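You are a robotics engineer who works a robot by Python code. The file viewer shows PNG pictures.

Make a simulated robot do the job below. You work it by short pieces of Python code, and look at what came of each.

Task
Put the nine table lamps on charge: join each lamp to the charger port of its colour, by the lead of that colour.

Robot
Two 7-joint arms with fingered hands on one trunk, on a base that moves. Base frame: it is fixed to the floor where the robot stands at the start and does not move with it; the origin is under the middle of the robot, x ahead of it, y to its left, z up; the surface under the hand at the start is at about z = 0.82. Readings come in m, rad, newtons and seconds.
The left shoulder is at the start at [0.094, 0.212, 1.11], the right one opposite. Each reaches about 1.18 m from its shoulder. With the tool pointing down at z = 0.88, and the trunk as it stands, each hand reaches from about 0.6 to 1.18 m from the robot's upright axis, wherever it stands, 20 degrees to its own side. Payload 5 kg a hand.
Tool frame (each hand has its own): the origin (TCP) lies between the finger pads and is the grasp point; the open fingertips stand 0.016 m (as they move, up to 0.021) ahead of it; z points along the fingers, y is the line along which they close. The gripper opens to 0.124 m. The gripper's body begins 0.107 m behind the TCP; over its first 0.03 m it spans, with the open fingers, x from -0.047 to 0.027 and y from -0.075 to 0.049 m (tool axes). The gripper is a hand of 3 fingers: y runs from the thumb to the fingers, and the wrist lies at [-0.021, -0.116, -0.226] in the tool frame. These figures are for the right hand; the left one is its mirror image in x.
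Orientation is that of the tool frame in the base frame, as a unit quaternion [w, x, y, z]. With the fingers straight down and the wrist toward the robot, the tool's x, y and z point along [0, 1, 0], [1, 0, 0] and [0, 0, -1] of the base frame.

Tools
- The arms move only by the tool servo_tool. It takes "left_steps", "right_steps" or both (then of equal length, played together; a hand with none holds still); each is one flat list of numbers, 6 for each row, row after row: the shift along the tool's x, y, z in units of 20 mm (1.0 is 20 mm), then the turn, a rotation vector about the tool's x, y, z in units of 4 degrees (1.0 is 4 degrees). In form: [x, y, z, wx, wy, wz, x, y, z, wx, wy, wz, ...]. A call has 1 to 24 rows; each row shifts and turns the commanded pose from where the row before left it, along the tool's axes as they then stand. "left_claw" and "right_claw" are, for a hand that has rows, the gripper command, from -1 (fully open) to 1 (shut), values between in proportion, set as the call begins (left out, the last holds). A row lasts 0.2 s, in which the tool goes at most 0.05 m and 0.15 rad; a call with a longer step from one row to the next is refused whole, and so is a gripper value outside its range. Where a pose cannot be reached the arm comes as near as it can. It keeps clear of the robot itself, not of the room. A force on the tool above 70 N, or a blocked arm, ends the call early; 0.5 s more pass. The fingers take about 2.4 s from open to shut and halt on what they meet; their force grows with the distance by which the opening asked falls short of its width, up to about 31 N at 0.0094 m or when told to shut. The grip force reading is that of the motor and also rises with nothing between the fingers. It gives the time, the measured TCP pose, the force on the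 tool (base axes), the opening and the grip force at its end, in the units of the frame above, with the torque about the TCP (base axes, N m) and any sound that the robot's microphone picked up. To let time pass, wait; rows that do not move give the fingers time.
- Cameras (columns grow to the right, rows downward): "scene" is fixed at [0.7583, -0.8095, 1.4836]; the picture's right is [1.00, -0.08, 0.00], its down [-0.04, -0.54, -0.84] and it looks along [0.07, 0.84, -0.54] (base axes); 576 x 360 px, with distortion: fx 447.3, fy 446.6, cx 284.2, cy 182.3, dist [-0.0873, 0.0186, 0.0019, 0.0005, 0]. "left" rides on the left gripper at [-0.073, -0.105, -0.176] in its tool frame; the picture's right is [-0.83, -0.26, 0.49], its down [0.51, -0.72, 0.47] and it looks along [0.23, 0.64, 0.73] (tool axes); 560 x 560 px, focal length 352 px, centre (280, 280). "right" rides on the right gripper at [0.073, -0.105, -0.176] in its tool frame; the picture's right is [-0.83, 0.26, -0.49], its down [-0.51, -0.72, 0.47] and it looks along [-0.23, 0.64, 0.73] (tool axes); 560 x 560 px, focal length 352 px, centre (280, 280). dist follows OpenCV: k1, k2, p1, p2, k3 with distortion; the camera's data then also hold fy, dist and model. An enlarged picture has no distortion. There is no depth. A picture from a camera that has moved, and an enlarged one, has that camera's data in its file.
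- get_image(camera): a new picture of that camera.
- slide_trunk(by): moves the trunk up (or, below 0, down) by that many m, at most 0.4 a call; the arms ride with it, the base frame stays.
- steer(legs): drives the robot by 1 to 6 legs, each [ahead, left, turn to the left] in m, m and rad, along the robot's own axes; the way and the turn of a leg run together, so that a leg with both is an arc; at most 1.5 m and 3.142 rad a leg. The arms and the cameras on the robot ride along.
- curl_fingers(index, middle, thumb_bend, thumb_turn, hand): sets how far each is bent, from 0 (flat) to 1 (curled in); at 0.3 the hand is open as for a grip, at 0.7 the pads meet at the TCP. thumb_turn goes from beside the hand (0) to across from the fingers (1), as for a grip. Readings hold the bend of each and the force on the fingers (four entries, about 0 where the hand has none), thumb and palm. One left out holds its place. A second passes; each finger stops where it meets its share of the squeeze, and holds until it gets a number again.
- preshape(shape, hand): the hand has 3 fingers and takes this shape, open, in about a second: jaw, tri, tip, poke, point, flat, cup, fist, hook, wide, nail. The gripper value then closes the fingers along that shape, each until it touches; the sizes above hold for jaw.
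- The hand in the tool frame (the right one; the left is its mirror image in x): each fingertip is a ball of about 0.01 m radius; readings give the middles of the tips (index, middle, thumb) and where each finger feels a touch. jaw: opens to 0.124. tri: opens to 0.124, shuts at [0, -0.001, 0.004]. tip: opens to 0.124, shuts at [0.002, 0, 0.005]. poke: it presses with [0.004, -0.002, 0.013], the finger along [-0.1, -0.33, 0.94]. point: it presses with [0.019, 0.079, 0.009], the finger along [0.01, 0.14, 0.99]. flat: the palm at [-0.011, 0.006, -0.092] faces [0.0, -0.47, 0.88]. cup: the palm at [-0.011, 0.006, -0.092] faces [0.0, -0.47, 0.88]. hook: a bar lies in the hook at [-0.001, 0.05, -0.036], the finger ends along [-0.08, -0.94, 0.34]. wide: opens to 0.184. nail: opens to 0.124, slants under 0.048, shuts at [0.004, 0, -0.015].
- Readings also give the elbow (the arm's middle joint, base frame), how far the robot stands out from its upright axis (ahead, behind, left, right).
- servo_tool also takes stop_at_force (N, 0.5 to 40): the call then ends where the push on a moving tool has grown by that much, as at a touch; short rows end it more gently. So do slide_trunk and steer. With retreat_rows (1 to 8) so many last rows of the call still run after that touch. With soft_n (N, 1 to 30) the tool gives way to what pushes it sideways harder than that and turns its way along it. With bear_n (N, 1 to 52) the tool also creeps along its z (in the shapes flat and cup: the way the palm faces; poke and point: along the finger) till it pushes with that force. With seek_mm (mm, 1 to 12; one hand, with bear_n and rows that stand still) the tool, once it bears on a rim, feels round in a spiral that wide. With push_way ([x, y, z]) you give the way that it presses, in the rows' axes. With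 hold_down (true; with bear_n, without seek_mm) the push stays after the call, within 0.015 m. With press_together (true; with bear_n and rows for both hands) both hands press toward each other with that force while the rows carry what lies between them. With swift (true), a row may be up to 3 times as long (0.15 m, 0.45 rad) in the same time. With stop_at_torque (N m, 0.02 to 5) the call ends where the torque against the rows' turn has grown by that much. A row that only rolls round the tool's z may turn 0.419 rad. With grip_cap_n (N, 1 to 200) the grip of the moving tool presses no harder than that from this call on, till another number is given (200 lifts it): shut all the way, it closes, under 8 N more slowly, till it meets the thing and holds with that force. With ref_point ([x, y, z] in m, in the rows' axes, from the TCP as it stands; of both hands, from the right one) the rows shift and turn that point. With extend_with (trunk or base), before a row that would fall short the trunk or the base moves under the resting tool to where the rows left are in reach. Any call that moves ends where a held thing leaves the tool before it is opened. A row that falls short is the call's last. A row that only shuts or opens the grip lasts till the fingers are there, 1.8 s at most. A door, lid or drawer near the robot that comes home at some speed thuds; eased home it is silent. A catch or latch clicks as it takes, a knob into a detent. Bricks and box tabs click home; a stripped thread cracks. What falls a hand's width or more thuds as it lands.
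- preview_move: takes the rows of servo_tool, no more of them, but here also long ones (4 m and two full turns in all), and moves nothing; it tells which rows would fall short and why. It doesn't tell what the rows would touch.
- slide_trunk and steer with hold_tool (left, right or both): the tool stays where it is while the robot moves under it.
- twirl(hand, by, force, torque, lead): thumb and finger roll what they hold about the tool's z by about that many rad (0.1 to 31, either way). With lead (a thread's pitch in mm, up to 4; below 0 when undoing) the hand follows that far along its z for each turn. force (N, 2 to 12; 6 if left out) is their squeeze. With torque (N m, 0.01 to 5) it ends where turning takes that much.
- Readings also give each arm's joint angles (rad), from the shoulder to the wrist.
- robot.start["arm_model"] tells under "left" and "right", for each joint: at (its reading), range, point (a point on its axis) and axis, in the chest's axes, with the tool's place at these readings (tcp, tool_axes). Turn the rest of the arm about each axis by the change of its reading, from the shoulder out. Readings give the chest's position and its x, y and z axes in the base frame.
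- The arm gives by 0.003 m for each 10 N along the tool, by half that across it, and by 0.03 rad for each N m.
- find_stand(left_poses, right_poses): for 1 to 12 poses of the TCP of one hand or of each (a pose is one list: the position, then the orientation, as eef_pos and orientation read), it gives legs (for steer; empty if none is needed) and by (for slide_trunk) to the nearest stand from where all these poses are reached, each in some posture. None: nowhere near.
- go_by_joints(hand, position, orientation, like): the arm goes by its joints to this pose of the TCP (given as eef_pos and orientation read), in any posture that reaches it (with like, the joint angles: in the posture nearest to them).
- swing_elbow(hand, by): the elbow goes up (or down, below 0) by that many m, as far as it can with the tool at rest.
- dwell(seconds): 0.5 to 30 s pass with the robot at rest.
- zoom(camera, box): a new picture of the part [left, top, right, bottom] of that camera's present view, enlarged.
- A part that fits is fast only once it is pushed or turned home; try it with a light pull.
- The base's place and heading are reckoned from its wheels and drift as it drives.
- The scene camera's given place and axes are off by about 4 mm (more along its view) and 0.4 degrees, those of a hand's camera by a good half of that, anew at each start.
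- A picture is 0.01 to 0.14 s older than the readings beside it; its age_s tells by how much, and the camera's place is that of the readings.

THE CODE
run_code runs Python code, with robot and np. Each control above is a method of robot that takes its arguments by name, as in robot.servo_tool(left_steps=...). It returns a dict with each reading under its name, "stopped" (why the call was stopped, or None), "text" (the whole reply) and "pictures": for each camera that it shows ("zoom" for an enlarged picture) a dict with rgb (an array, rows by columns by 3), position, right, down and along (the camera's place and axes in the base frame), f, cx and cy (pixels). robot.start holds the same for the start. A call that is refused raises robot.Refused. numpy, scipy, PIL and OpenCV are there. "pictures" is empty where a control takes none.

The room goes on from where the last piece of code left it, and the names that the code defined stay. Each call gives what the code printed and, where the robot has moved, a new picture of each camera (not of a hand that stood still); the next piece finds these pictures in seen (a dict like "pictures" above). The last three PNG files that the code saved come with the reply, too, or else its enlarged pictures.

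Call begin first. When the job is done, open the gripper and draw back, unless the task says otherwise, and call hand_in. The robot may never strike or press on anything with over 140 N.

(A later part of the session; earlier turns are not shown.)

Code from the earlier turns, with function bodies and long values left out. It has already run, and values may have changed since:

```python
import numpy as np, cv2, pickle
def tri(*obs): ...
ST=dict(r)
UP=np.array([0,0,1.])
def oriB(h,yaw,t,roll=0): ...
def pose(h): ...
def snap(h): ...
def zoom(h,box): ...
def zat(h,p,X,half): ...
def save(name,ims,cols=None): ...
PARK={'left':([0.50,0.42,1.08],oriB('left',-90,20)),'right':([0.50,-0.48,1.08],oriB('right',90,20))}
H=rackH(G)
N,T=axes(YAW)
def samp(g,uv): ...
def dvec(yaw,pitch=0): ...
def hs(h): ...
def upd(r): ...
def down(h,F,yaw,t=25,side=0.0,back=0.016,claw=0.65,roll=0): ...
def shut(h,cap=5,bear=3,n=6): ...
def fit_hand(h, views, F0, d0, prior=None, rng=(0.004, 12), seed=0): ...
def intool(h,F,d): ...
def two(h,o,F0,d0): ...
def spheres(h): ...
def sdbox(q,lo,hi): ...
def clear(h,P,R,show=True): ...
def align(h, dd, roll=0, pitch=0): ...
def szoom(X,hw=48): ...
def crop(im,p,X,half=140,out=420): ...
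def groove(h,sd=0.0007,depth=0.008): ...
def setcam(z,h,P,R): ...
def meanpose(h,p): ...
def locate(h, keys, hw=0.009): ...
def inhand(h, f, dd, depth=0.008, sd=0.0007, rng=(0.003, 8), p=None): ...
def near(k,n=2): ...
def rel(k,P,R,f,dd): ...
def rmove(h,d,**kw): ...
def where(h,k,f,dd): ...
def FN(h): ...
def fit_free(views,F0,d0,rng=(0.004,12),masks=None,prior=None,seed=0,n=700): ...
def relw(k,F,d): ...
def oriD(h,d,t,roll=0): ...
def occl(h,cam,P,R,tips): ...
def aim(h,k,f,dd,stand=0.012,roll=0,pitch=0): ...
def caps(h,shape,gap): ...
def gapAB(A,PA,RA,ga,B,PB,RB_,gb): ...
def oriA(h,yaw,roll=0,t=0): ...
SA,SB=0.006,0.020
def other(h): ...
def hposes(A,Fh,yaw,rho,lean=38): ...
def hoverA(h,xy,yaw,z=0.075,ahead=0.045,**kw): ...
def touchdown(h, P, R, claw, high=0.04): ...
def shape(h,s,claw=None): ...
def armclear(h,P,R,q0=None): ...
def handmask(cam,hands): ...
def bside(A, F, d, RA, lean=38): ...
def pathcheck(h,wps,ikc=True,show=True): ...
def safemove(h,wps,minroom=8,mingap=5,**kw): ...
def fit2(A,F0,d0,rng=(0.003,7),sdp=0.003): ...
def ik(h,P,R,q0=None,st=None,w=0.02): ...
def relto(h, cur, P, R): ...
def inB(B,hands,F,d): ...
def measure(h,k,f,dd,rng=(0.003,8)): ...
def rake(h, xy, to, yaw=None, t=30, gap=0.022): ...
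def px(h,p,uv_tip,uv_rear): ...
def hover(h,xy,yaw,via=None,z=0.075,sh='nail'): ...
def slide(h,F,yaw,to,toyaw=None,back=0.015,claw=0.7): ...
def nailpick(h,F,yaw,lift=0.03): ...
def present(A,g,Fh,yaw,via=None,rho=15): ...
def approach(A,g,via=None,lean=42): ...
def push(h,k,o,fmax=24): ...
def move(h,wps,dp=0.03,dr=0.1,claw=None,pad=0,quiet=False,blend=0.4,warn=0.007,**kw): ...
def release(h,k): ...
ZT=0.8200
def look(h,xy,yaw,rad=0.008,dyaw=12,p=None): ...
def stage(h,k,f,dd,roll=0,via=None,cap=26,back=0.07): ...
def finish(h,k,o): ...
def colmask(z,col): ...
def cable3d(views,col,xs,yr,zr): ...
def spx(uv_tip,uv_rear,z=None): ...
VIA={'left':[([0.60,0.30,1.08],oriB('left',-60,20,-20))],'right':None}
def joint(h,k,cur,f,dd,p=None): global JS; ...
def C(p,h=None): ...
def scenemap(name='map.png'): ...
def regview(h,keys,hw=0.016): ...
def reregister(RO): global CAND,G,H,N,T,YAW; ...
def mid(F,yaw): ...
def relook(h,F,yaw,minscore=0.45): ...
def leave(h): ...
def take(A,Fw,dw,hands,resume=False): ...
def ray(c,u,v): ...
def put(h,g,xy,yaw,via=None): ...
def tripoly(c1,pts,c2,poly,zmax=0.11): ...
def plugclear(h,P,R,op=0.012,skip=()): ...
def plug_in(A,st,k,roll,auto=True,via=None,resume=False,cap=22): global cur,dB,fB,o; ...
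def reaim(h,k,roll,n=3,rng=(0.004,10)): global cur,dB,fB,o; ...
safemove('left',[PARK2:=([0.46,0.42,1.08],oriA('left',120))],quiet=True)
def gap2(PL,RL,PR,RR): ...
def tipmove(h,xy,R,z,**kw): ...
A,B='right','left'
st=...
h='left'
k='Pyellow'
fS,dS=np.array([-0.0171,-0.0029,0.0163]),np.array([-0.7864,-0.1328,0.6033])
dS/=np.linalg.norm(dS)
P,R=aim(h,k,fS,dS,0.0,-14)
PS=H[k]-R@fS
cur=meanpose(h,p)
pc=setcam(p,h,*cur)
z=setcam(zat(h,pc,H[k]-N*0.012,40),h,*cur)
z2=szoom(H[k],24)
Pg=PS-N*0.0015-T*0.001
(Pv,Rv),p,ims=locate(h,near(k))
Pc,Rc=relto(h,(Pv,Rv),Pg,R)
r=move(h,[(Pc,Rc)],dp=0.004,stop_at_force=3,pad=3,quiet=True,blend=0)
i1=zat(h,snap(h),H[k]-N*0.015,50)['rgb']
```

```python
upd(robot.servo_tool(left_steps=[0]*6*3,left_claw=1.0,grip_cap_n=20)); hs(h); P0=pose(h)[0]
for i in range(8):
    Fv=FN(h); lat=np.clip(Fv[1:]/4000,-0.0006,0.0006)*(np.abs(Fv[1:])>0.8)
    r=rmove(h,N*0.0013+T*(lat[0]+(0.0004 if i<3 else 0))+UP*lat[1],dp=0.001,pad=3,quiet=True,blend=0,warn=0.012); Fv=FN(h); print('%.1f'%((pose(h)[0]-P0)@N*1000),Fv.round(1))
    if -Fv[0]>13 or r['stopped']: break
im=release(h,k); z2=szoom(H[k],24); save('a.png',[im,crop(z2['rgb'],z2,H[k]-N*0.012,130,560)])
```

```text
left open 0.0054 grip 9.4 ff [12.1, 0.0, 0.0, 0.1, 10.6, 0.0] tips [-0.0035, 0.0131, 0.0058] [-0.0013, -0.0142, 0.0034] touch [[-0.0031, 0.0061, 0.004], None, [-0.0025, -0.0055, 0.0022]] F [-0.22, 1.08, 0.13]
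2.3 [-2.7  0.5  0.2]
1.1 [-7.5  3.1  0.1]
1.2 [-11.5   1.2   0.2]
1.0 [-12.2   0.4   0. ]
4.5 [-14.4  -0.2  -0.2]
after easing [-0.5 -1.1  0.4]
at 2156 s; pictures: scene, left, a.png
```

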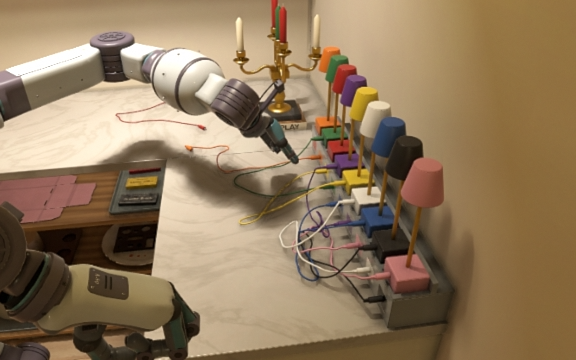

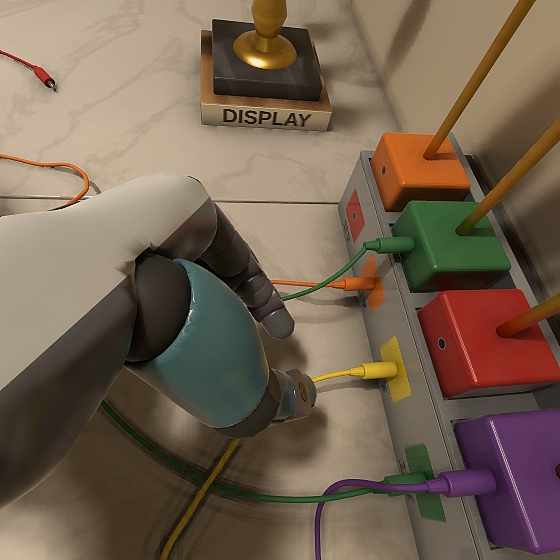

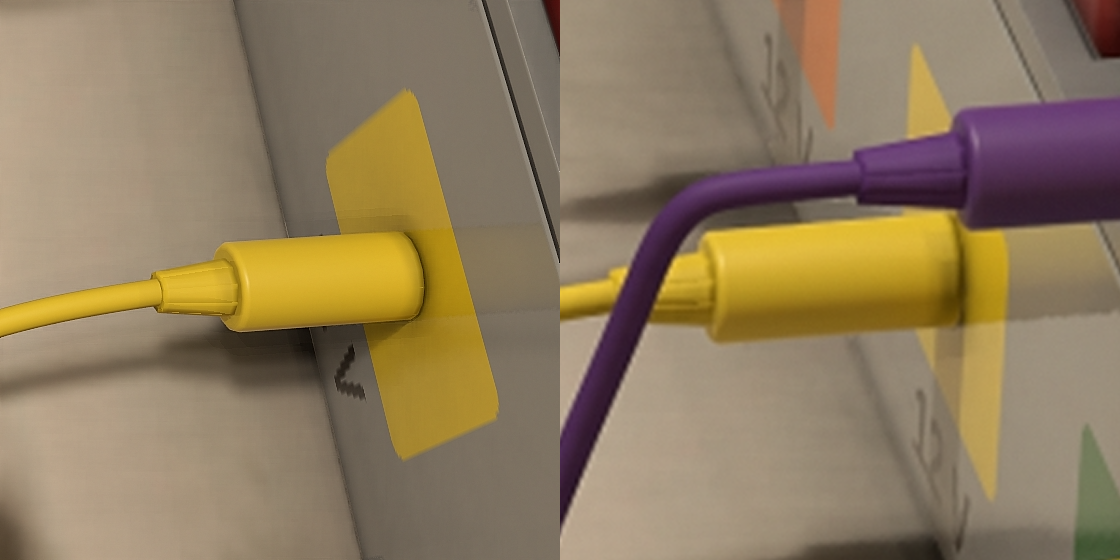

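```python
safemove(h,[([0.74,0.22,1.02],oriB(h,-30,30)),([0.66,0.25,1.12],oriA(h,140,-30))],quiet=True,pad=3)
p=snap(h); cur=meanpose(h,p); cA=setcam(zat(h,setcam(p,h,*cur),[0.856,0.575,1.08],140),h,*cur)
safemove(h,[([0.52,0.48,1.10],oriA(h,118,-35))],quiet=True,pad=3)
p=snap(h); cur=meanpose(h,p); cB=setcam(zat(h,setcam(p,h,*cur),[0.856,0.575,1.08],140),h,*cur)
cS=C(zoom('scene',[220,0,340,100]))
save('a.png',[cA['rgb'],cB['rgb']]); save('b.png',cS['rgb']); print(cS['rgb'].shape)
```

```text
(358, 576, 3)
at 2162 s; pictures: scene, left, a.png, b.png
```

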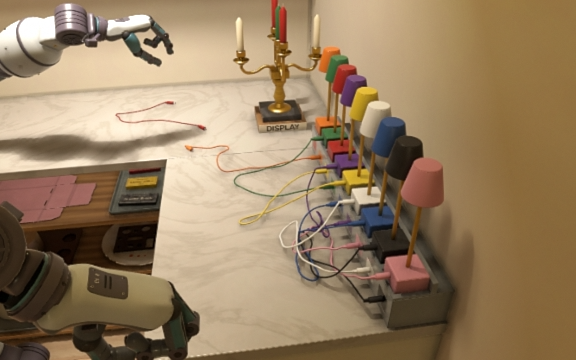

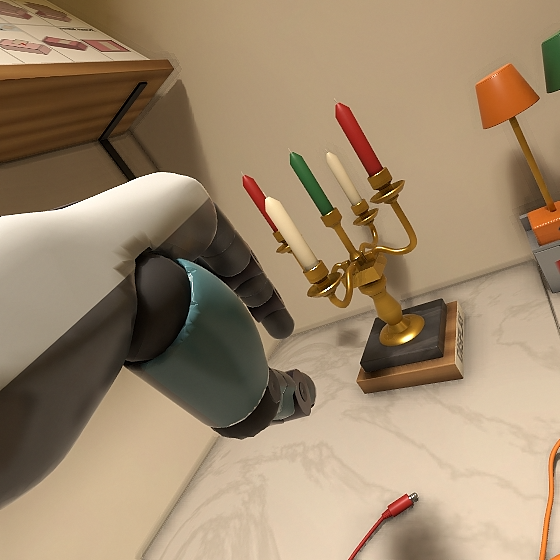

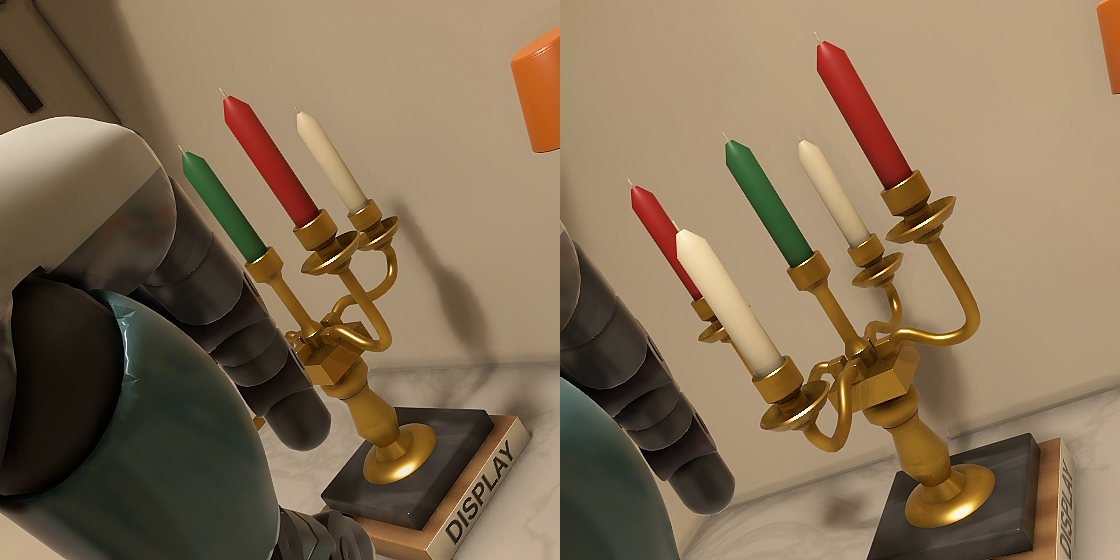

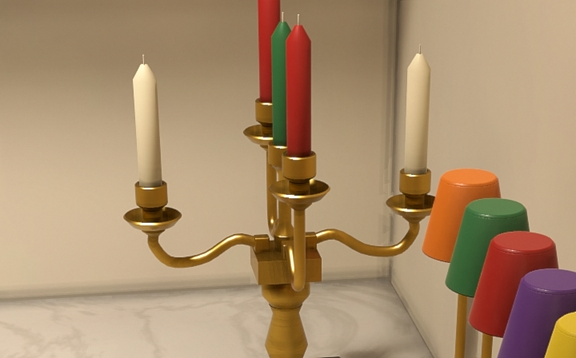

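```python
rt=tri((cA,226,97),(cB,820-560,41),(cS,298,24)); print('red tip',rt)
rc=tri((cA,330,249),(cB,921-560,213),(cS,300,189)); print('red dish',rc, 'rim', np.linalg.norm(rc[0]-cS['position'])*30/cS['f'])
print('red elbow',tri((cA,377,345),(cB,955-560,338),(cS,299,280)))
wt=tri((cB,680-560,230),(cS,144,64)); print('white tip',wt); wc=tri((cB,795-560,403),(cS,152,215)); print('white dish',wc)
print('green tip',tri((cA,184,152),(cB,728-560,140),(cS,283,21)))
```

```text
red tip (array([0.8695, 0.5063, 1.2227]), array([0.0012, 0.0009, 0.0004]))
red dish (array([0.8699, 0.5044, 1.0917]), array([0.001 , 0.0014, 0.0013])) rim 0.026598819179040306
red elbow (array([0.8703, 0.5283, 0.9992]), array([0.0016, 0.0012, 0.0027]))
white tip (array([0.7436, 0.5898, 1.1768]), array([0.0001, 0.0001]))
white dish (array([0.743 , 0.589 , 1.0453]), array([0.0003, 0.0003]))
green tip (array([0.8642, 0.5975, 1.2075]), array([0.0008, 0.0006, 0.0004]))
at 2162 s; pictures: none, as the robot has not moved
```

```python
CAND=np.array([0.864,0.598,0.0])
h='left'; xy,yaw=(0.602,0.565),-55
cl=C(seen['left'],h); xy,yaw=px(h,seen['left'],(416,497),(384,515)); print(xy,yaw)
safemove(h,[(np.r_[xy+dvec(yaw+180)[:2]*0.04-[0.02,0],ZT+0.075],oriA(h,yaw+180))],quiet=True,pad=2); shape(h,'nail'); upd(robot.servo_tool(left_steps=[0]*12,left_claw=0.65))
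F,yaw,s,im=look(h,xy,yaw,rad=0.01,dyaw=15); save('c.png',im); print(ST['left_joint angles'])
R=oriA(h,yaw+180); P=F-dvec(yaw)*0.015; P[2]=ZT-0.0045; clear(h,P,R); clear(h,P+UP*0.1,R);
```

```text
[0.5994 0.5656] -53.84788743844811
plug front [0.6072 0.5543 0.8259] yaw -49.1 score 0.90
[2.375, 1.831, -1.709, 1.819, -2.004, 1.121, -2.445]
clear [(92, 'pip', 'cand'), (103, 'mcp', 'cand'), (111, 'dip', 'cand'), (120, 'mpip', 'cand')] [(4, 'dip', 'table')]
clear [(48, 'mcp', 'cand'), (78, 'palm', 'cand'), (92, 'pip', 'cand'), (111, 'dip', 'cand')] [(104, 'dip', 'table')]
at 2168 s; pictures: scene, left, c.png
```

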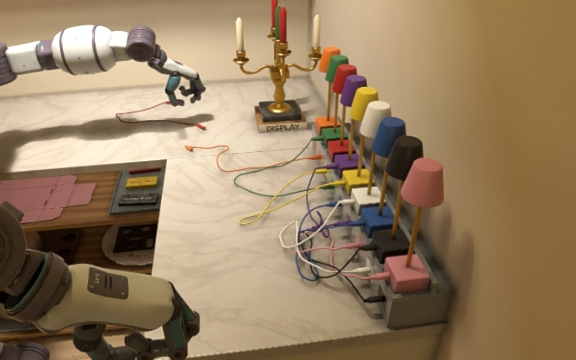

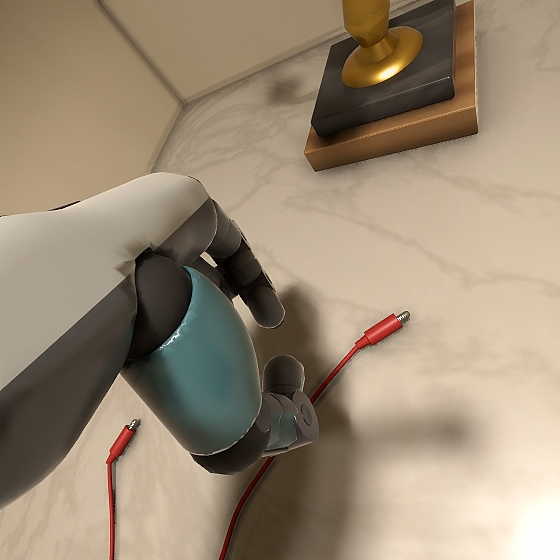

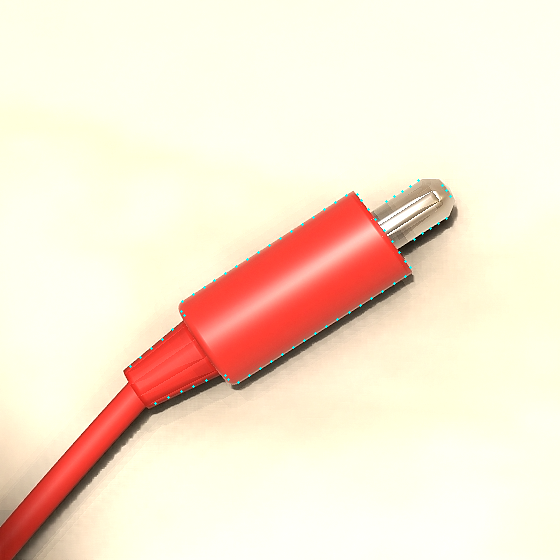

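```python
Fp=F-dvec(yaw)*(0.017+SA); g=nailpick(h,Fp,yaw+180)
up=[([0.56,0.53,1.0],oriA(h,130,-5)),([0.55,0.47,1.25],oriA(h,128,-28)),([0.58,0.43,1.48],oriA(h,122,-50))]
carry=[([0.68,0.12,1.49],oriA(h,108,-52)),([0.70,-0.22,1.47],oriA(h,92,-52))]
pathcheck(h,up); pathcheck(h,up+carry)
r=safemove(h,up,dp=0.012,dr=0.05,quiet=True,pad=5); hs(h); print(pose(h)[0],ST['left_joint angles'],ST['left_elbow'])
```

```text
down: off plan [-0.2  1.2  0.3] touch [[-0.0103, 0.015, -0.005], None, None]
None [0.5943 0.5713 0.8141]
left open 0.007 grip 5.6 ff [5.1, 0.1, 0.0, 0.0, 4.2, 0.0] tips [-0.0062, 0.0114, -0.0154] [-0.0027, -0.016, -0.0171] touch [[-0.0076, 0.0049, -0.0112], None, [-0.0017, -0.0062, -0.0141]] F [-0.08, 0.36, 2.49]
left open 0.0045 grip 11.5 ff [9.0, 0.1, 0.0, 0.0, 8.6, 0.0] tips [-0.0065, 0.0114, -0.0138] [-0.0018, -0.0138, -0.0171] touch [[-0.0049, 0.0035, -0.0122], None, [-0.0025, -0.0064, -0.014]] F [-0.4, -0.7, -0.4]
path left room (58, 'dip', 'table') other hand (681, 'K0', 'K0') forearm-cand 0.157 ik miss 0.000 [ 1.21  2.08  0.09  1.96 -2.07  1.07 -2.12]
path left room (58, 'dip', 'table') other hand (241, 'K0', 'arm') forearm-cand 0.157 ik miss 0.017 [-0.12  2.57  1.57  1.97 -2.29  1.39 -1.68]
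left open 0.0034 grip 12.1 ff [10.0, 0.1, 0.1, 0.0, 9.8, 0.0] tips [-0.0067, 0.0098, -0.0134] [-0.0042, -0.014, -0.0158] touch [[-0.0055, 0.004, -0.0105], None, [-0.0037, -0.0065, -0.0126]] F [-0.02, -0.16, -0.21]
[0.5792 0.4308 1.4784] [2.519, 1.4, -0.817, 1.953, -2.353, 1.564, -2.498] [0.1892, 0.5016, 1.1696]
at 2192 s; pictures: scene, left
```

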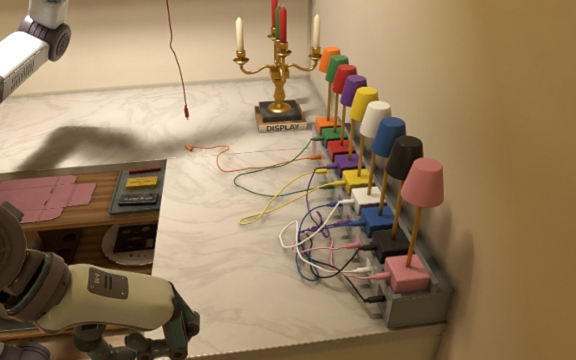

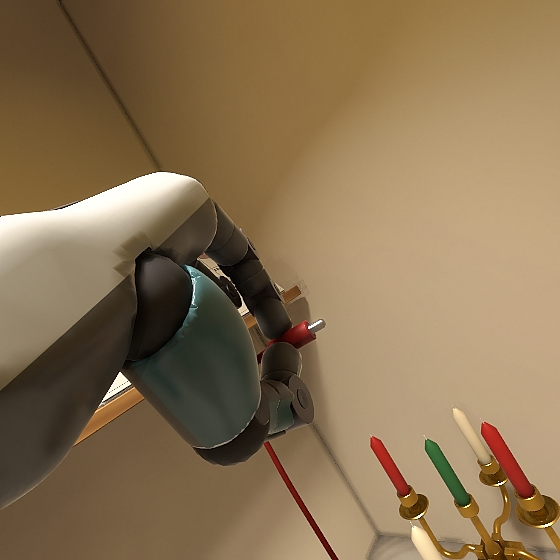

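```python
carry=[([0.68,0.12,1.48],oriA(h,108,-52)),([0.68,-0.23,1.47],oriA(h,92,-52))]
r=safemove(h,carry,dp=0.014,dr=0.05,quiet=True,pad=8); print(pose(h)[0])
r=safemove(h,[([0.68,-0.23,1.40],oriA(h,92,-48)),([0.69,-0.205,1.34],oriA(h,95,-42)),([0.73,-0.13,1.21],oriA(h,100,-30))],dp=0.01,dr=0.05,quiet=True,pad=3); hs(h); print(pose(h)[0])
```

```text
[ 0.6794 -0.2278  1.4729]
left open 0.0035 grip 11.9 ff [11.1, 0.1, 0.0, 0.0, 10.5, 0.0] tips [-0.0067, 0.0098, -0.0134] [-0.0029, -0.0143, -0.017] touch [[-0.0046, 0.0032, -0.0098], None, [-0.0036, -0.0073, -0.0129]] F [0.04, 0.15, -0.33]
[ 0.7313 -0.1298  1.2113]
at 2217 s; pictures: scene, left
```

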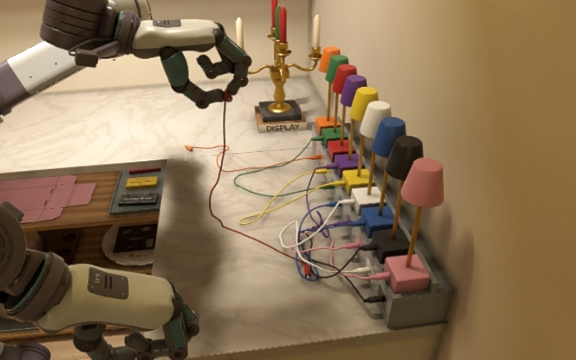

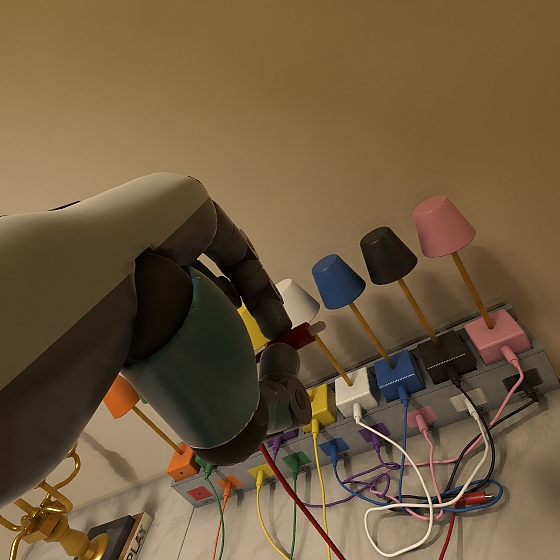

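```python
r=safemove(h,[([0.74,-0.16,1.36],oriA(h,96,-44)),([0.74,-0.18,1.48],oriA(h,94,-52))],dp=0.006,dr=0.05,stop_at_force=3,quiet=True,pad=3); i1=snap('scene')['rgb']
r=safemove(h,[([0.60,-0.20,1.47],oriA(h,94,-50))],dp=0.01,dr=0.05,quiet=True,pad=8); print(pose(h)[0],ST['left_joint angles']); i2=snap('scene')['rgb']
save('a.png',[i1,i2])
```

```text
[ 0.6007 -0.2005  1.4702] [2.845, 0.463, -1.178, 2.044, -2.292, 1.899, -1.808]
at 2236 s; pictures: scene, left, a.png
```

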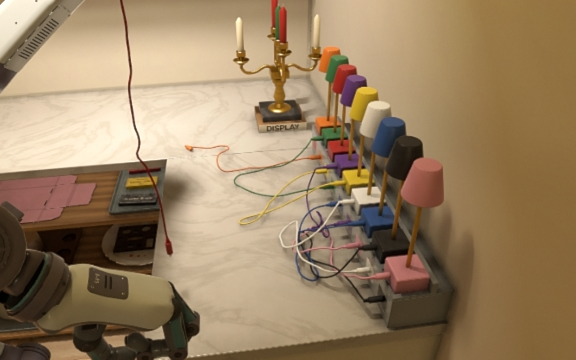

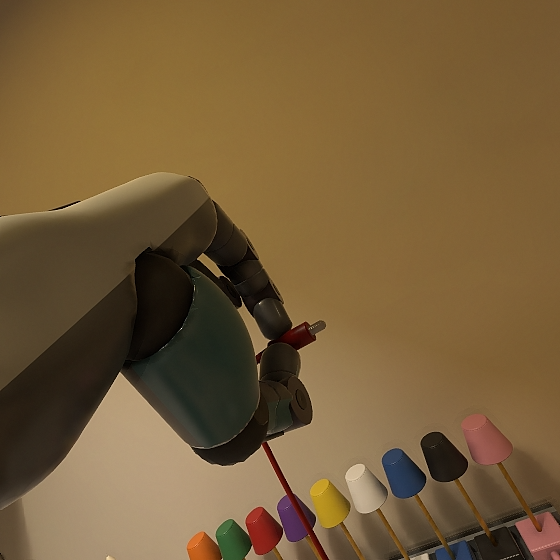

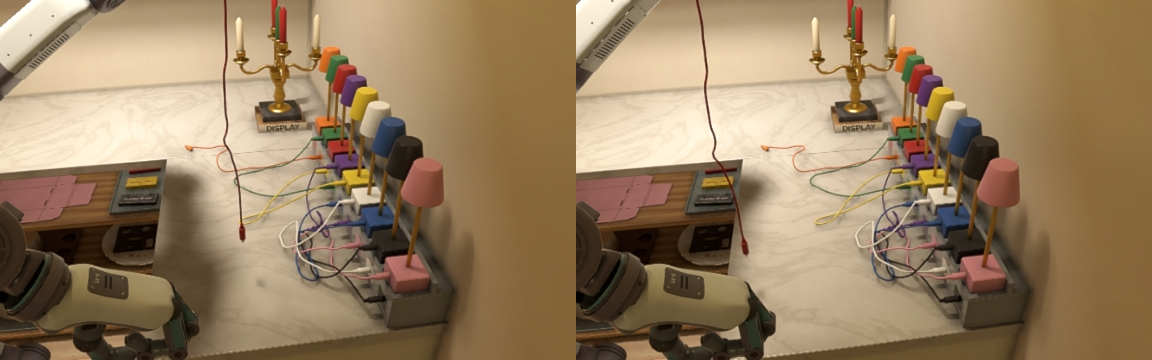

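```python
r=safemove(h,[([0.61,-0.21,1.40],oriA(h,94,-46)),([0.615,-0.185,1.33],oriA(h,96,-40)),([0.62,-0.10,1.22],oriA(h,100,-28))],dp=0.01,dr=0.05,quiet=True,pad=3); i1=snap('scene')['rgb']; print(pose(h)[0])
r=safemove(h,[([0.625,0.03,1.07],oriA(h,112,-12)),([0.635,0.13,0.95],oriA(h,125,0))],dp=0.01,dr=0.05,quiet=True,pad=3); hs(h); print(pose(h)[0])
save('a.png',i1)
```

```text
[ 0.6196 -0.1001  1.2215]
left open 0.0035 grip 11.9 ff [11.5, 0.0, 0.1, 0.1, 10.5, 0.0] tips [-0.0067, 0.0098, -0.0134] [-0.0027, -0.0138, -0.0159] touch [[-0.0039, 0.0035, -0.0089], None, [-0.0039, -0.0068, -0.0123]] F [-0.05, 0.13, -0.25]
[0.6343 0.129  0.9492]
at 2251 s; pictures: scene, left, a.png
```

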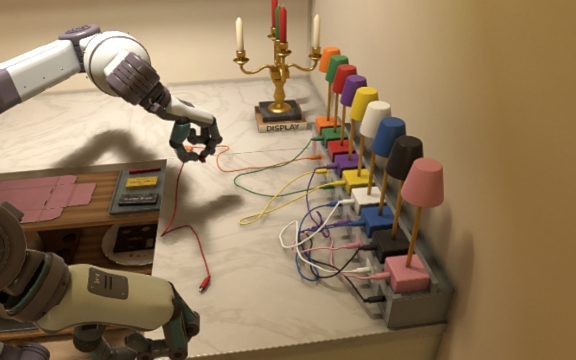

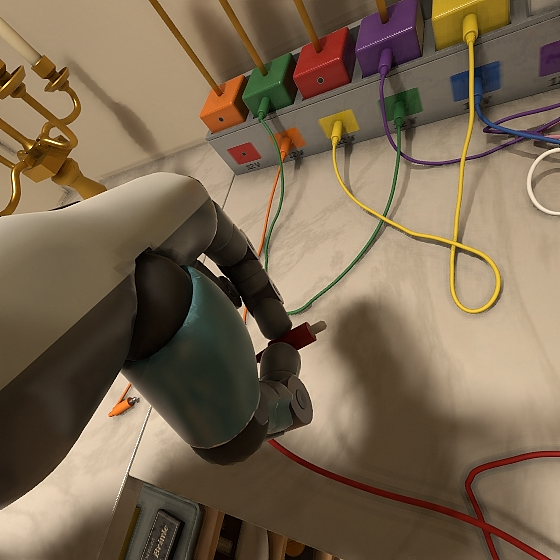

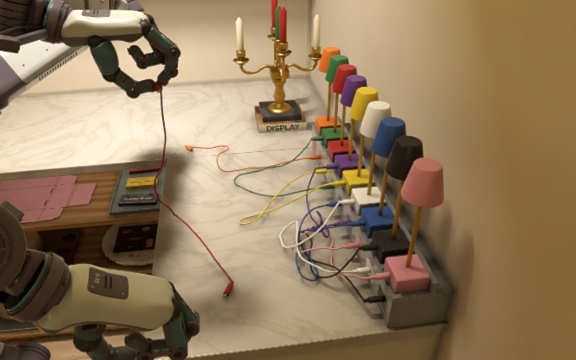

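```python
put(h,g,(0.665,0.15),135)
safemove(h,[([0.58,0.28,1.04],oriA(h,125)),PARK2],quiet=True); scenemap()
```

```text
left open 0.0031 grip 12.0 ff [11.6, 0.1, 0.0, 0.0, 10.8, 0.1] tips [-0.0067, 0.0098, -0.0134] [-0.0027, -0.0138, -0.0159] touch [[-0.0024, 0.0035, -0.0088], None, [-0.0031, -0.0068, -0.0117]] F [0.3, 0.3, -0.1]
at 2263 s; pictures: scene, left, map.png
```

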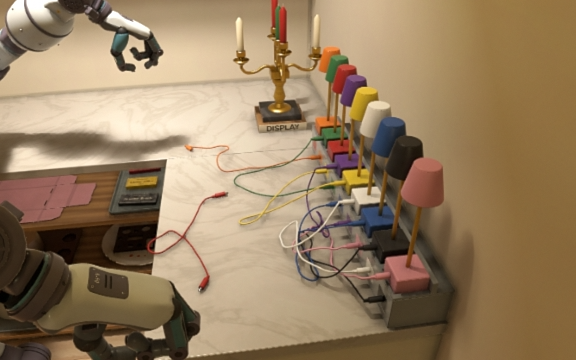

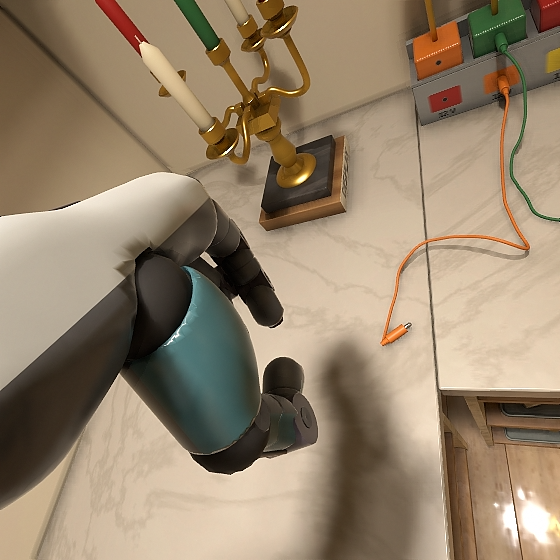

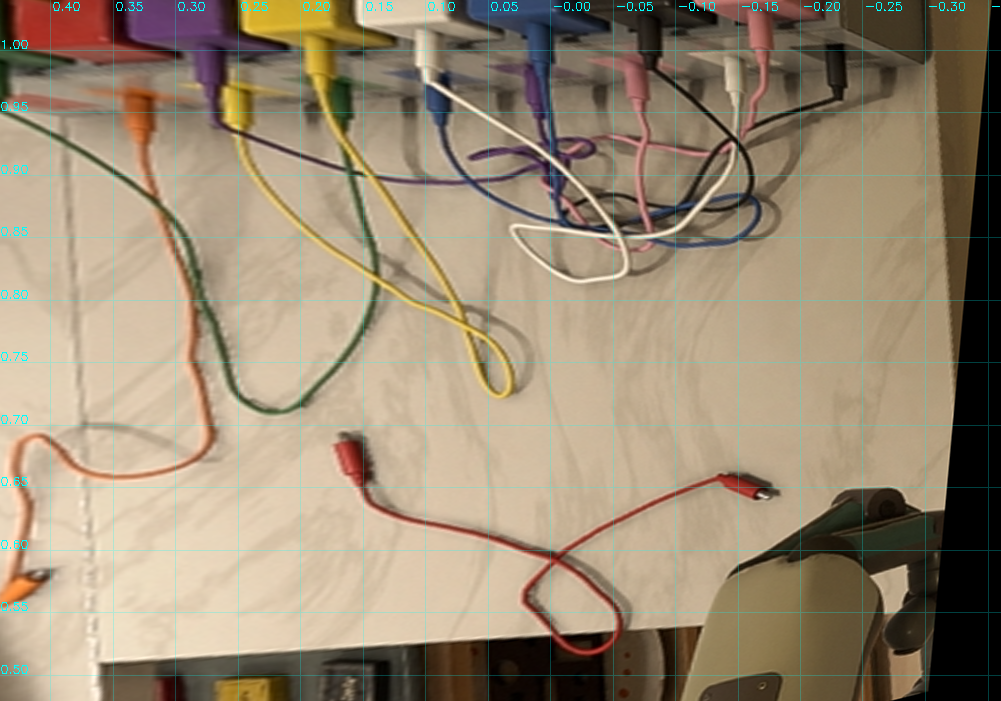

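```python
h='left'; xy,yaw=(0.672,0.160),15
safemove(h,[([0.58,0.28,1.03],oriA(h,150)),(np.r_[0.635,0.15,ZT+0.075],oriA(h,188))],quiet=True,pad=2); shape(h,'tip'); upd(robot.servo_tool(left_steps=[0]*12,left_claw=0.7)); print(pose(h)[0],ST['left_joint angles'])
F,yaw,s,im=look(h,xy,yaw,rad=0.008,dyaw=15); save('c.png',im)
if s>0.45:
    c_=np.r_[mid(F,yaw),F[2]]; yh=min(yaw+180,195)
    slide(h,c_+dvec(yh)*0.0125,yh,(0.665,0.12),115,back=0.0125)
    safemove(h,[([0.58,0.28,1.04],oriA(h,120)),PARK2],quiet=True); scenemap()
```

```text
[0.6359 0.1519 0.895 ] [2.578, 0.915, -2.035, 2.063, -1.653, 1.944, -0.379]
plug front [0.6859 0.1615 0.8259] yaw 19.5 score 0.89
down: off plan [-1.7  0.9  0.4] touch None
None [0.6704 0.1578 0.8377]
left open 0.0063 grip 4.0 ff [4.8, 0.0, 0.0, 0.1, 2.6, 0.0] tips [-0.0024, 0.0145, 0.005] [0.0006, -0.0116, 0.003] touch [[-0.0051, 0.0119, 0.0126], None, [0.0005, -0.003, 0.0076]] F [-0.24, 0.72, 2.42]
left open 0.0047 grip 4.3 ff [5.3, 0.0, 0.0, 0.1, 1.4, 0.0] tips [-0.0022, 0.011, 0.0056] [-0.0021, -0.0084, 0.0032] touch [[-0.0044, 0.0061, 0.0102], None, [0.0003, -0.0025, 0.0093]] F [0.6, 1.9, 5.4]
at 2289 s; pictures: scene, left, c.png, map.png
```

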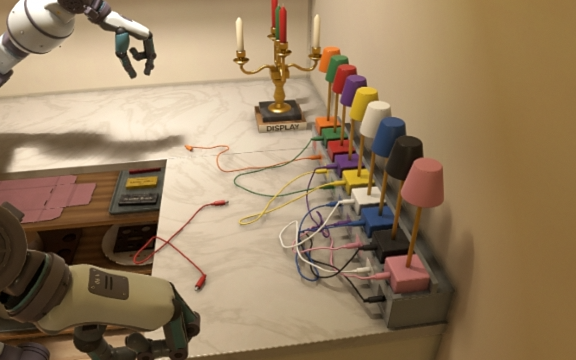

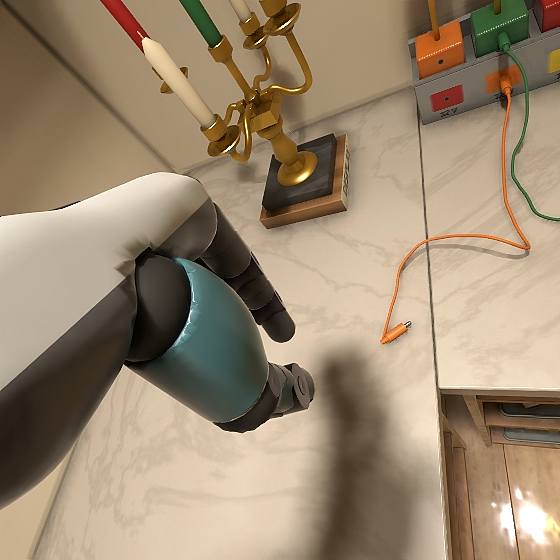

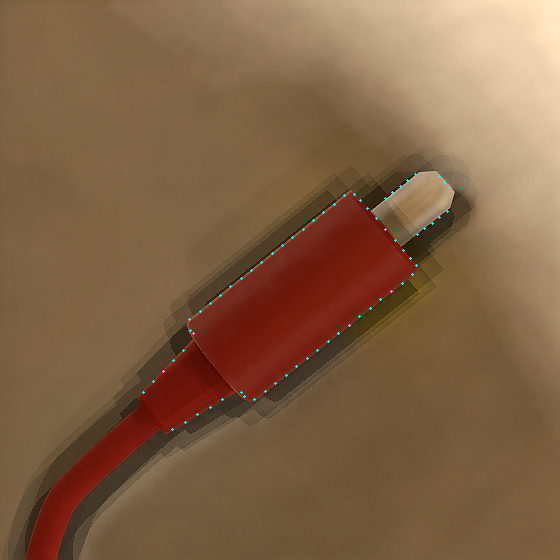

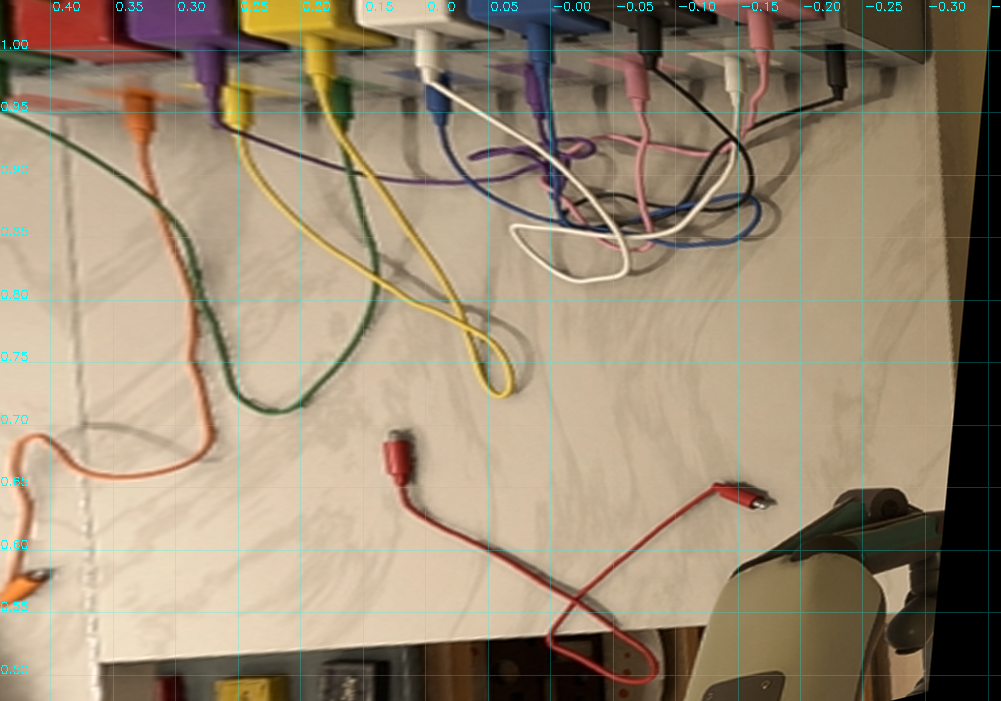

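```python
h='left'; xy,yaw=(0.675,0.122),5
safemove(h,[([0.58,0.28,1.03],oriA(h,150)),(np.r_[0.635,0.118,ZT+0.075],oriA(h,185))],quiet=True,pad=2); shape(h,'nail'); upd(robot.servo_tool(left_steps=[0]*12,left_claw=0.65)); print(pose(h)[0],ST['left_joint angles'])
F,yaw,s,im=look(h,xy,yaw,rad=0.008,dyaw=15); save('c.png',im)
if s>0.45:
    g=nailpick(h,F-dvec(yaw)*(0.0125+SA),yaw+180,lift=0.04)
    put(h,g,(0.755,-0.07),122,via=[([0.71,0.03,0.875],oriA(h,155))])
    safemove(h,[([0.66,0.1,1.02],oriA(h,120)),PARK['left']],quiet=True); scenemap()
```

```text
[0.6361 0.1181 0.8943] [2.581, 0.85, -2.056, 2.07, -1.63, 1.906, -0.353]
plug front [0.6875 0.1218 0.8259] yaw 7.4 score 0.91
down: off plan [0.6 1.8 0.3] touch [[-0.0098, 0.0144, -0.0058], None, None]
None [0.6703 0.12   0.8144]
left open 0.0061 grip 4.8 ff [5.9, 0.0, 0.1, 0.0, 4.6, 0.0] tips [-0.0064, 0.0111, -0.0147] [-0.0029, -0.0151, -0.0172] touch [[-0.0078, 0.0048, -0.0117], None, [-0.0028, -0.0071, -0.0131]] F [0.28, 0.21, 3.13]
left open 0.0033 grip 12.2 ff [10.1, 0.1, 0.1, 0.1, 9.2, 0.0] tips [-0.0059, 0.01, -0.0144] [-0.0029, -0.0139, -0.0161] touch [[-0.0053, 0.0044, -0.0113], None, [-0.0037, -0.0063, -0.0137]] F [0.0, 0.4, 0.4]
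left open 0.004 grip 12.1 ff [10.5, 0.1, 0.1, 0.0, 9.8, 0.0] tips [-0.0065, 0.0098, -0.0154] [-0.0046, -0.0151, -0.0152] touch [[-0.0056, 0.0031, -0.0118], None, [-0.0035, -0.007, -0.0122]] F [0.4, -0.5, 0.0]
at 2321 s; pictures: scene, left, c.png, map.png
```

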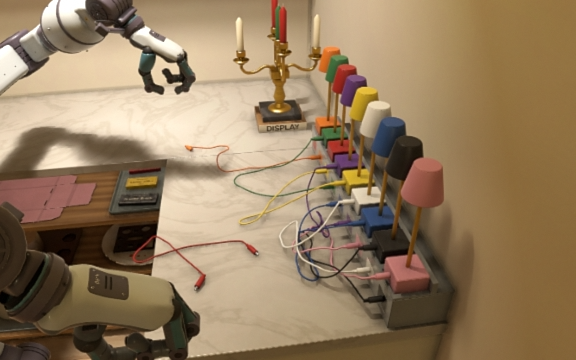

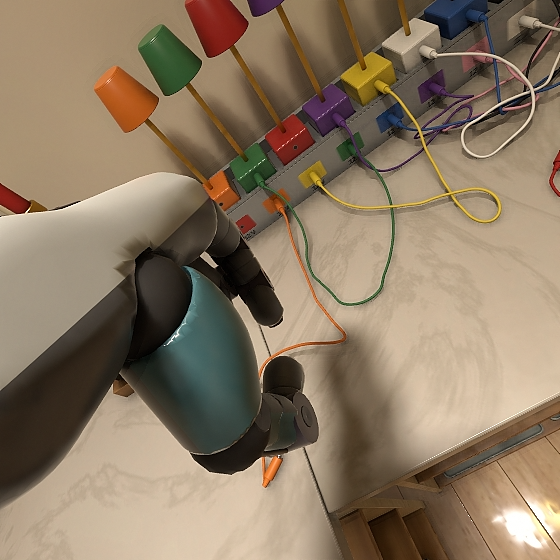

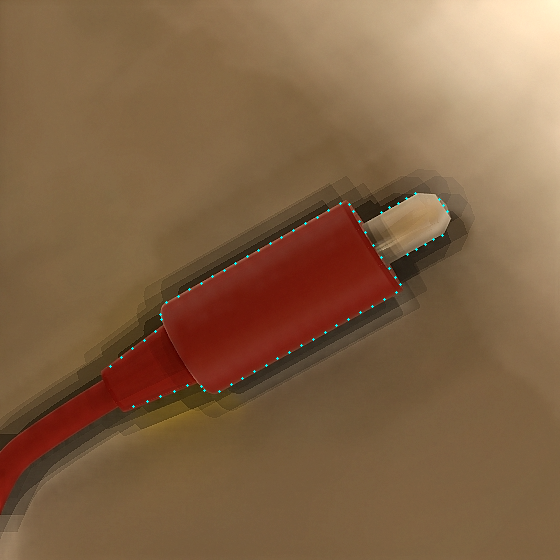

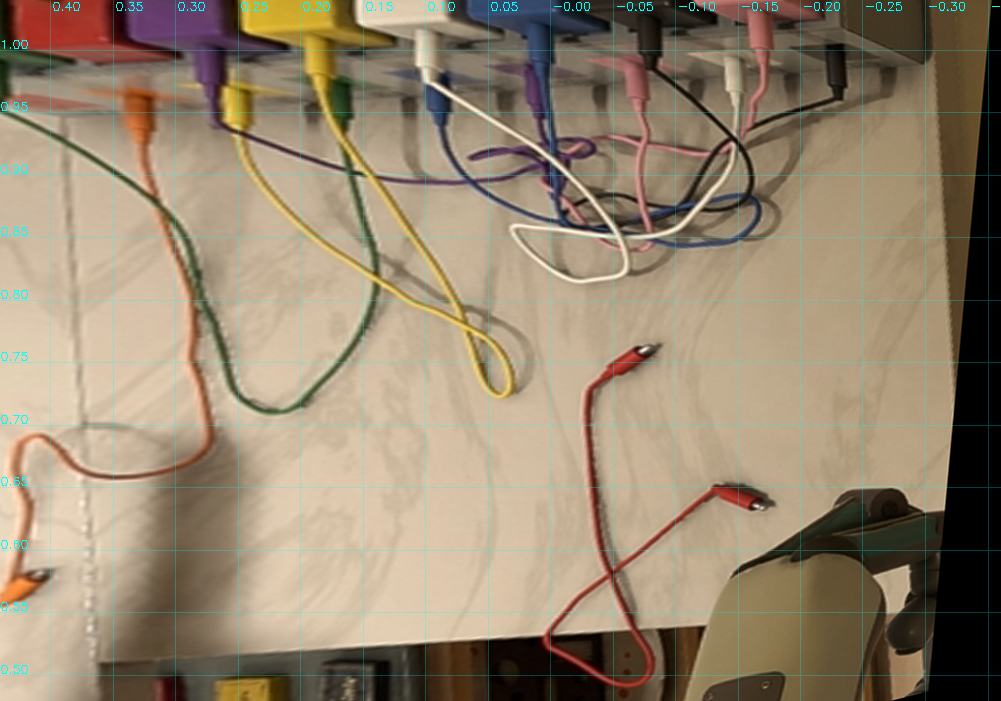

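```python
A,B='right','left'; xy,yaw=(0.753,-0.066),-58
hover(A,xy,yaw); F,yaw,s,im=look(A,xy,yaw,dyaw=12); save('c.png',im)
if s>0.45:
    g=nailpick(A,F,yaw); present(A,g,[0.785,-0.07,0.94],-55)
    st=approach(A,g,via=VIA[B]); inB(B,st[2],st[0],st[1])
    for roll in (-18,-12,-6):
        P,R=aim('left','Pred',fS,dS,0.0,roll); print(roll,plugclear('left',P+N*0.009,R,0.026),[c for c in clear('left',P+N*0.009,R,False) if c[2]!='table'][:2])
```

```text
q [2.203, 0.522, -1.592, 1.803, -2.016, 1.084, -2.306]
plug front [ 0.7595 -0.0743  0.8259] yaw -56.4 score 0.89
down: off plan [ 1.5 -0.8  0.8] touch [[0.0105, 0.0158, -0.0051], None, None]
None [ 0.7612 -0.0739  0.8145]
right open 0.0065 grip 5.2 ff [4.6, 0.1, 0.0, 0.1, 3.7, 0.1] tips [0.007, 0.0114, -0.0153] [0.0035, -0.0157, -0.0177] touch [[0.0071, 0.0049, -0.012], None, [0.0035, -0.0083, -0.0134]] F [0.08, -0.18, 3.01]
right open 0.0043 grip 12.1 ff [10.4, 0.1, 0.0, 0.0, 9.5, 0.0] tips [0.0068, 0.0113, -0.0138] [0.002, -0.0149, -0.017] touch [[0.0035, 0.0042, -0.011], None, [0.0026, -0.0071, -0.0133]] F [0.5, -0.3, 0.2]
right open 0.0043 grip 12.2 ff [9.9, 0.1, 0.0, 0.0, 9.0, 0.1] tips [0.0061, 0.0097, -0.0142] [0.0036, -0.0147, -0.0172] touch [[0.0031, 0.0042, -0.0118], None, [0.0029, -0.0077, -0.0129]] F [0.7, 0.0, 0.6]
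two-view fit 1.76 shift in A axes [-0.8  0.3 -0.8] dir [-0.995  0.08  -0.062]
two-view fit 1.72 shift in A axes [ 1.  -0.1  0. ] dir [-0.991  0.125 -0.039]
for B: back 19.0 across -1.0 outward 0.9
-18 (np.float64(0.0252), 'T1', 'Lgreen') [(16, 'thk', 'rack'), (22, 'thk', 'base')]
-12 (np.float64(0.0194), 'T1', 'Lgreen') [(16, 'thk', 'rack'), (22, 'thk', 'base')]
-6 (np.float64(0.0138), 'T1', 'Lgreen') [(16, 'thk', 'rack'), (22, 'thk', 'base')]
at 2346 s; pictures: scene, right, left, c.png, a.png
```

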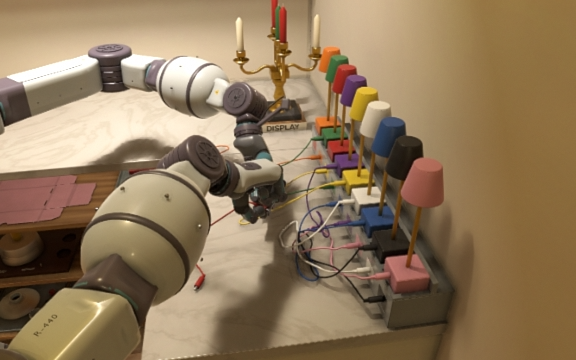

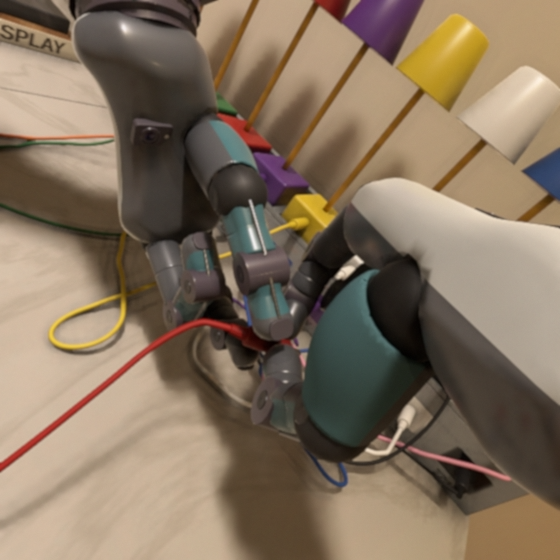

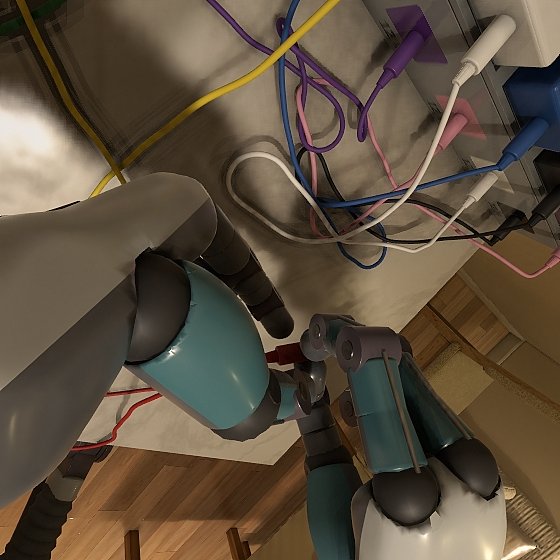

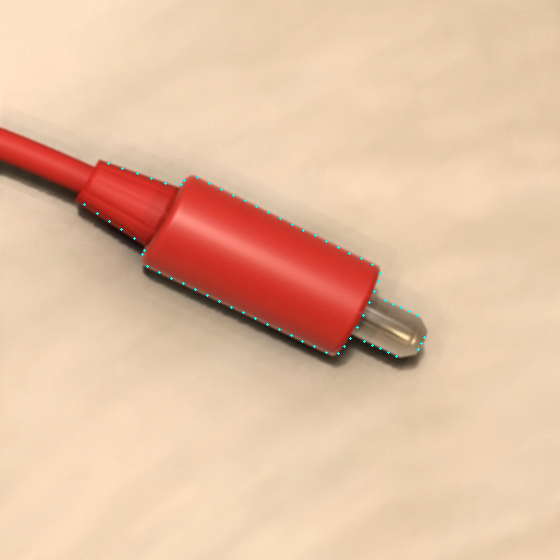

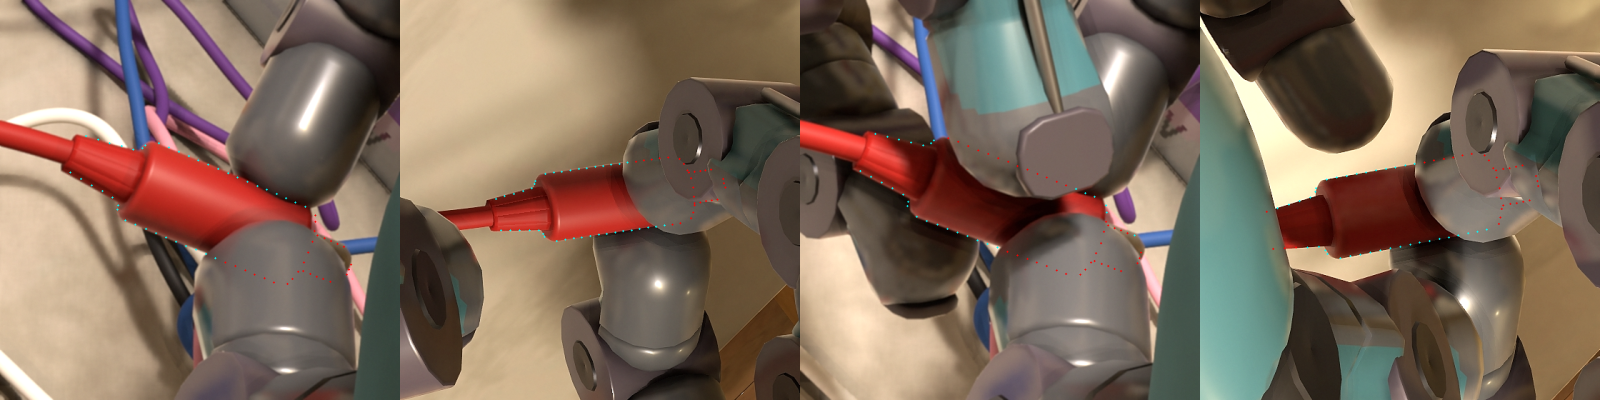

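```python
k='Pred'; P,R=aim('left',k,fS,dS,0.014,-14)
if plug_in(A,st,k,-14,via=[([0.78,0.05,1.0],R),([0.78,0.28,0.99],R)]): leave(B)
```

```text
for B: back 19.0 across -1.0 outward 0.9
left open 0.0112 grip 6.6 ff [4.8, 0.1, 0.0, 0.0, 3.4, 0.0] tips [-0.0029, 0.016, 0.0059] [-0.0004, -0.0138, 0.0023] touch [[-0.0036, 0.0064, 0.0056], None, [-0.0002, -0.0052, 0.003]] F [0.04, 0.4, 0.02]
left open 0.0091 grip 13.4 ff [11.5, 0.0, 0.1, 0.1, 11.4, 0.0] tips [-0.0029, 0.0142, 0.0055] [-0.0004, -0.0127, 0.0026] touch [[-0.0022, 0.0084, 0.0045], None, [0.0, -0.0039, 0.0026]] F [0.1, 0.0, 0.2]
fit 0.80 in tool: front [-0.0162 -0.0018  0.016 ] dir [-0.7891 -0.0934  0.6071] lean 37.6 side -5.4 back 18.9 off [ 0.4 -0.8  0.4]
clear [(17, 'thk', 'rack'), (20, 'dip', 'rack'), (23, 'thk', 'base'), (28, 'dip', 'base')] [(30, 'mpip', 'table')]
left open 0.0097 grip 22.1 ff [19.7, 0.0, 0.0, 0.0, 20.0, 0.0] tips [-0.0041, 0.013, 0.0047] [-0.0003, -0.012, 0.0033] touch [[-0.0021, 0.0075, 0.0046], None, [-0.0008, -0.0052, 0.0039]] F [0.28, -0.1, 0.03]
sockets ['Pred', 'Lorange'] shift [ 0.6  1.4 -0.1] res 0.6
fit 0.75 in tool: front [-0.0165 -0.0034  0.0156] dir [-0.7947 -0.1467  0.589 ] lean 36.5 side -8.4 back 18.8 off [ 0.6 -1.1  0.6]
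pin tip (in,left,up) mm [-13.3  -0.3   2.4] yaw -2.5 pitch 2.0
joint fit 1.38, scene points 32 moved in tool [1.  1.9 3.7] pin tip (in,left,up) mm [-12.    0.8  -1.5] yaw -2.8 pitch 1.7
sockets ['Pred', 'Lorange'] shift [-0.   1.6 -0.1] res 0.5
fit 0.77 in tool: front [-0.0164 -0.0032  0.0159] dir [-0.7885 -0.1393  0.5991] lean 37.2 side -8.0 back 18.8 off [ 0.7 -1.1  0.6]
pin tip (in,left,up) mm [-10.9  -0.6   4. ] yaw 0.3 pitch -0.9
joint fit 1.45, scene points 31 moved in tool [1.  1.9 3.6] pin tip (in,left,up) mm [-9.8  0.5  0. ] yaw -0.0 pitch -1.7
q [2.433, 0.977, -2.058, 1.511, -2.108, 1.293, -0.415]
JS [ 1.446  31.      0.0042] angle 1.7 (15, 'thk', 'rack')
waiting for a look
at 2369 s; pictures: scene, right, left, a.png, b.png
```

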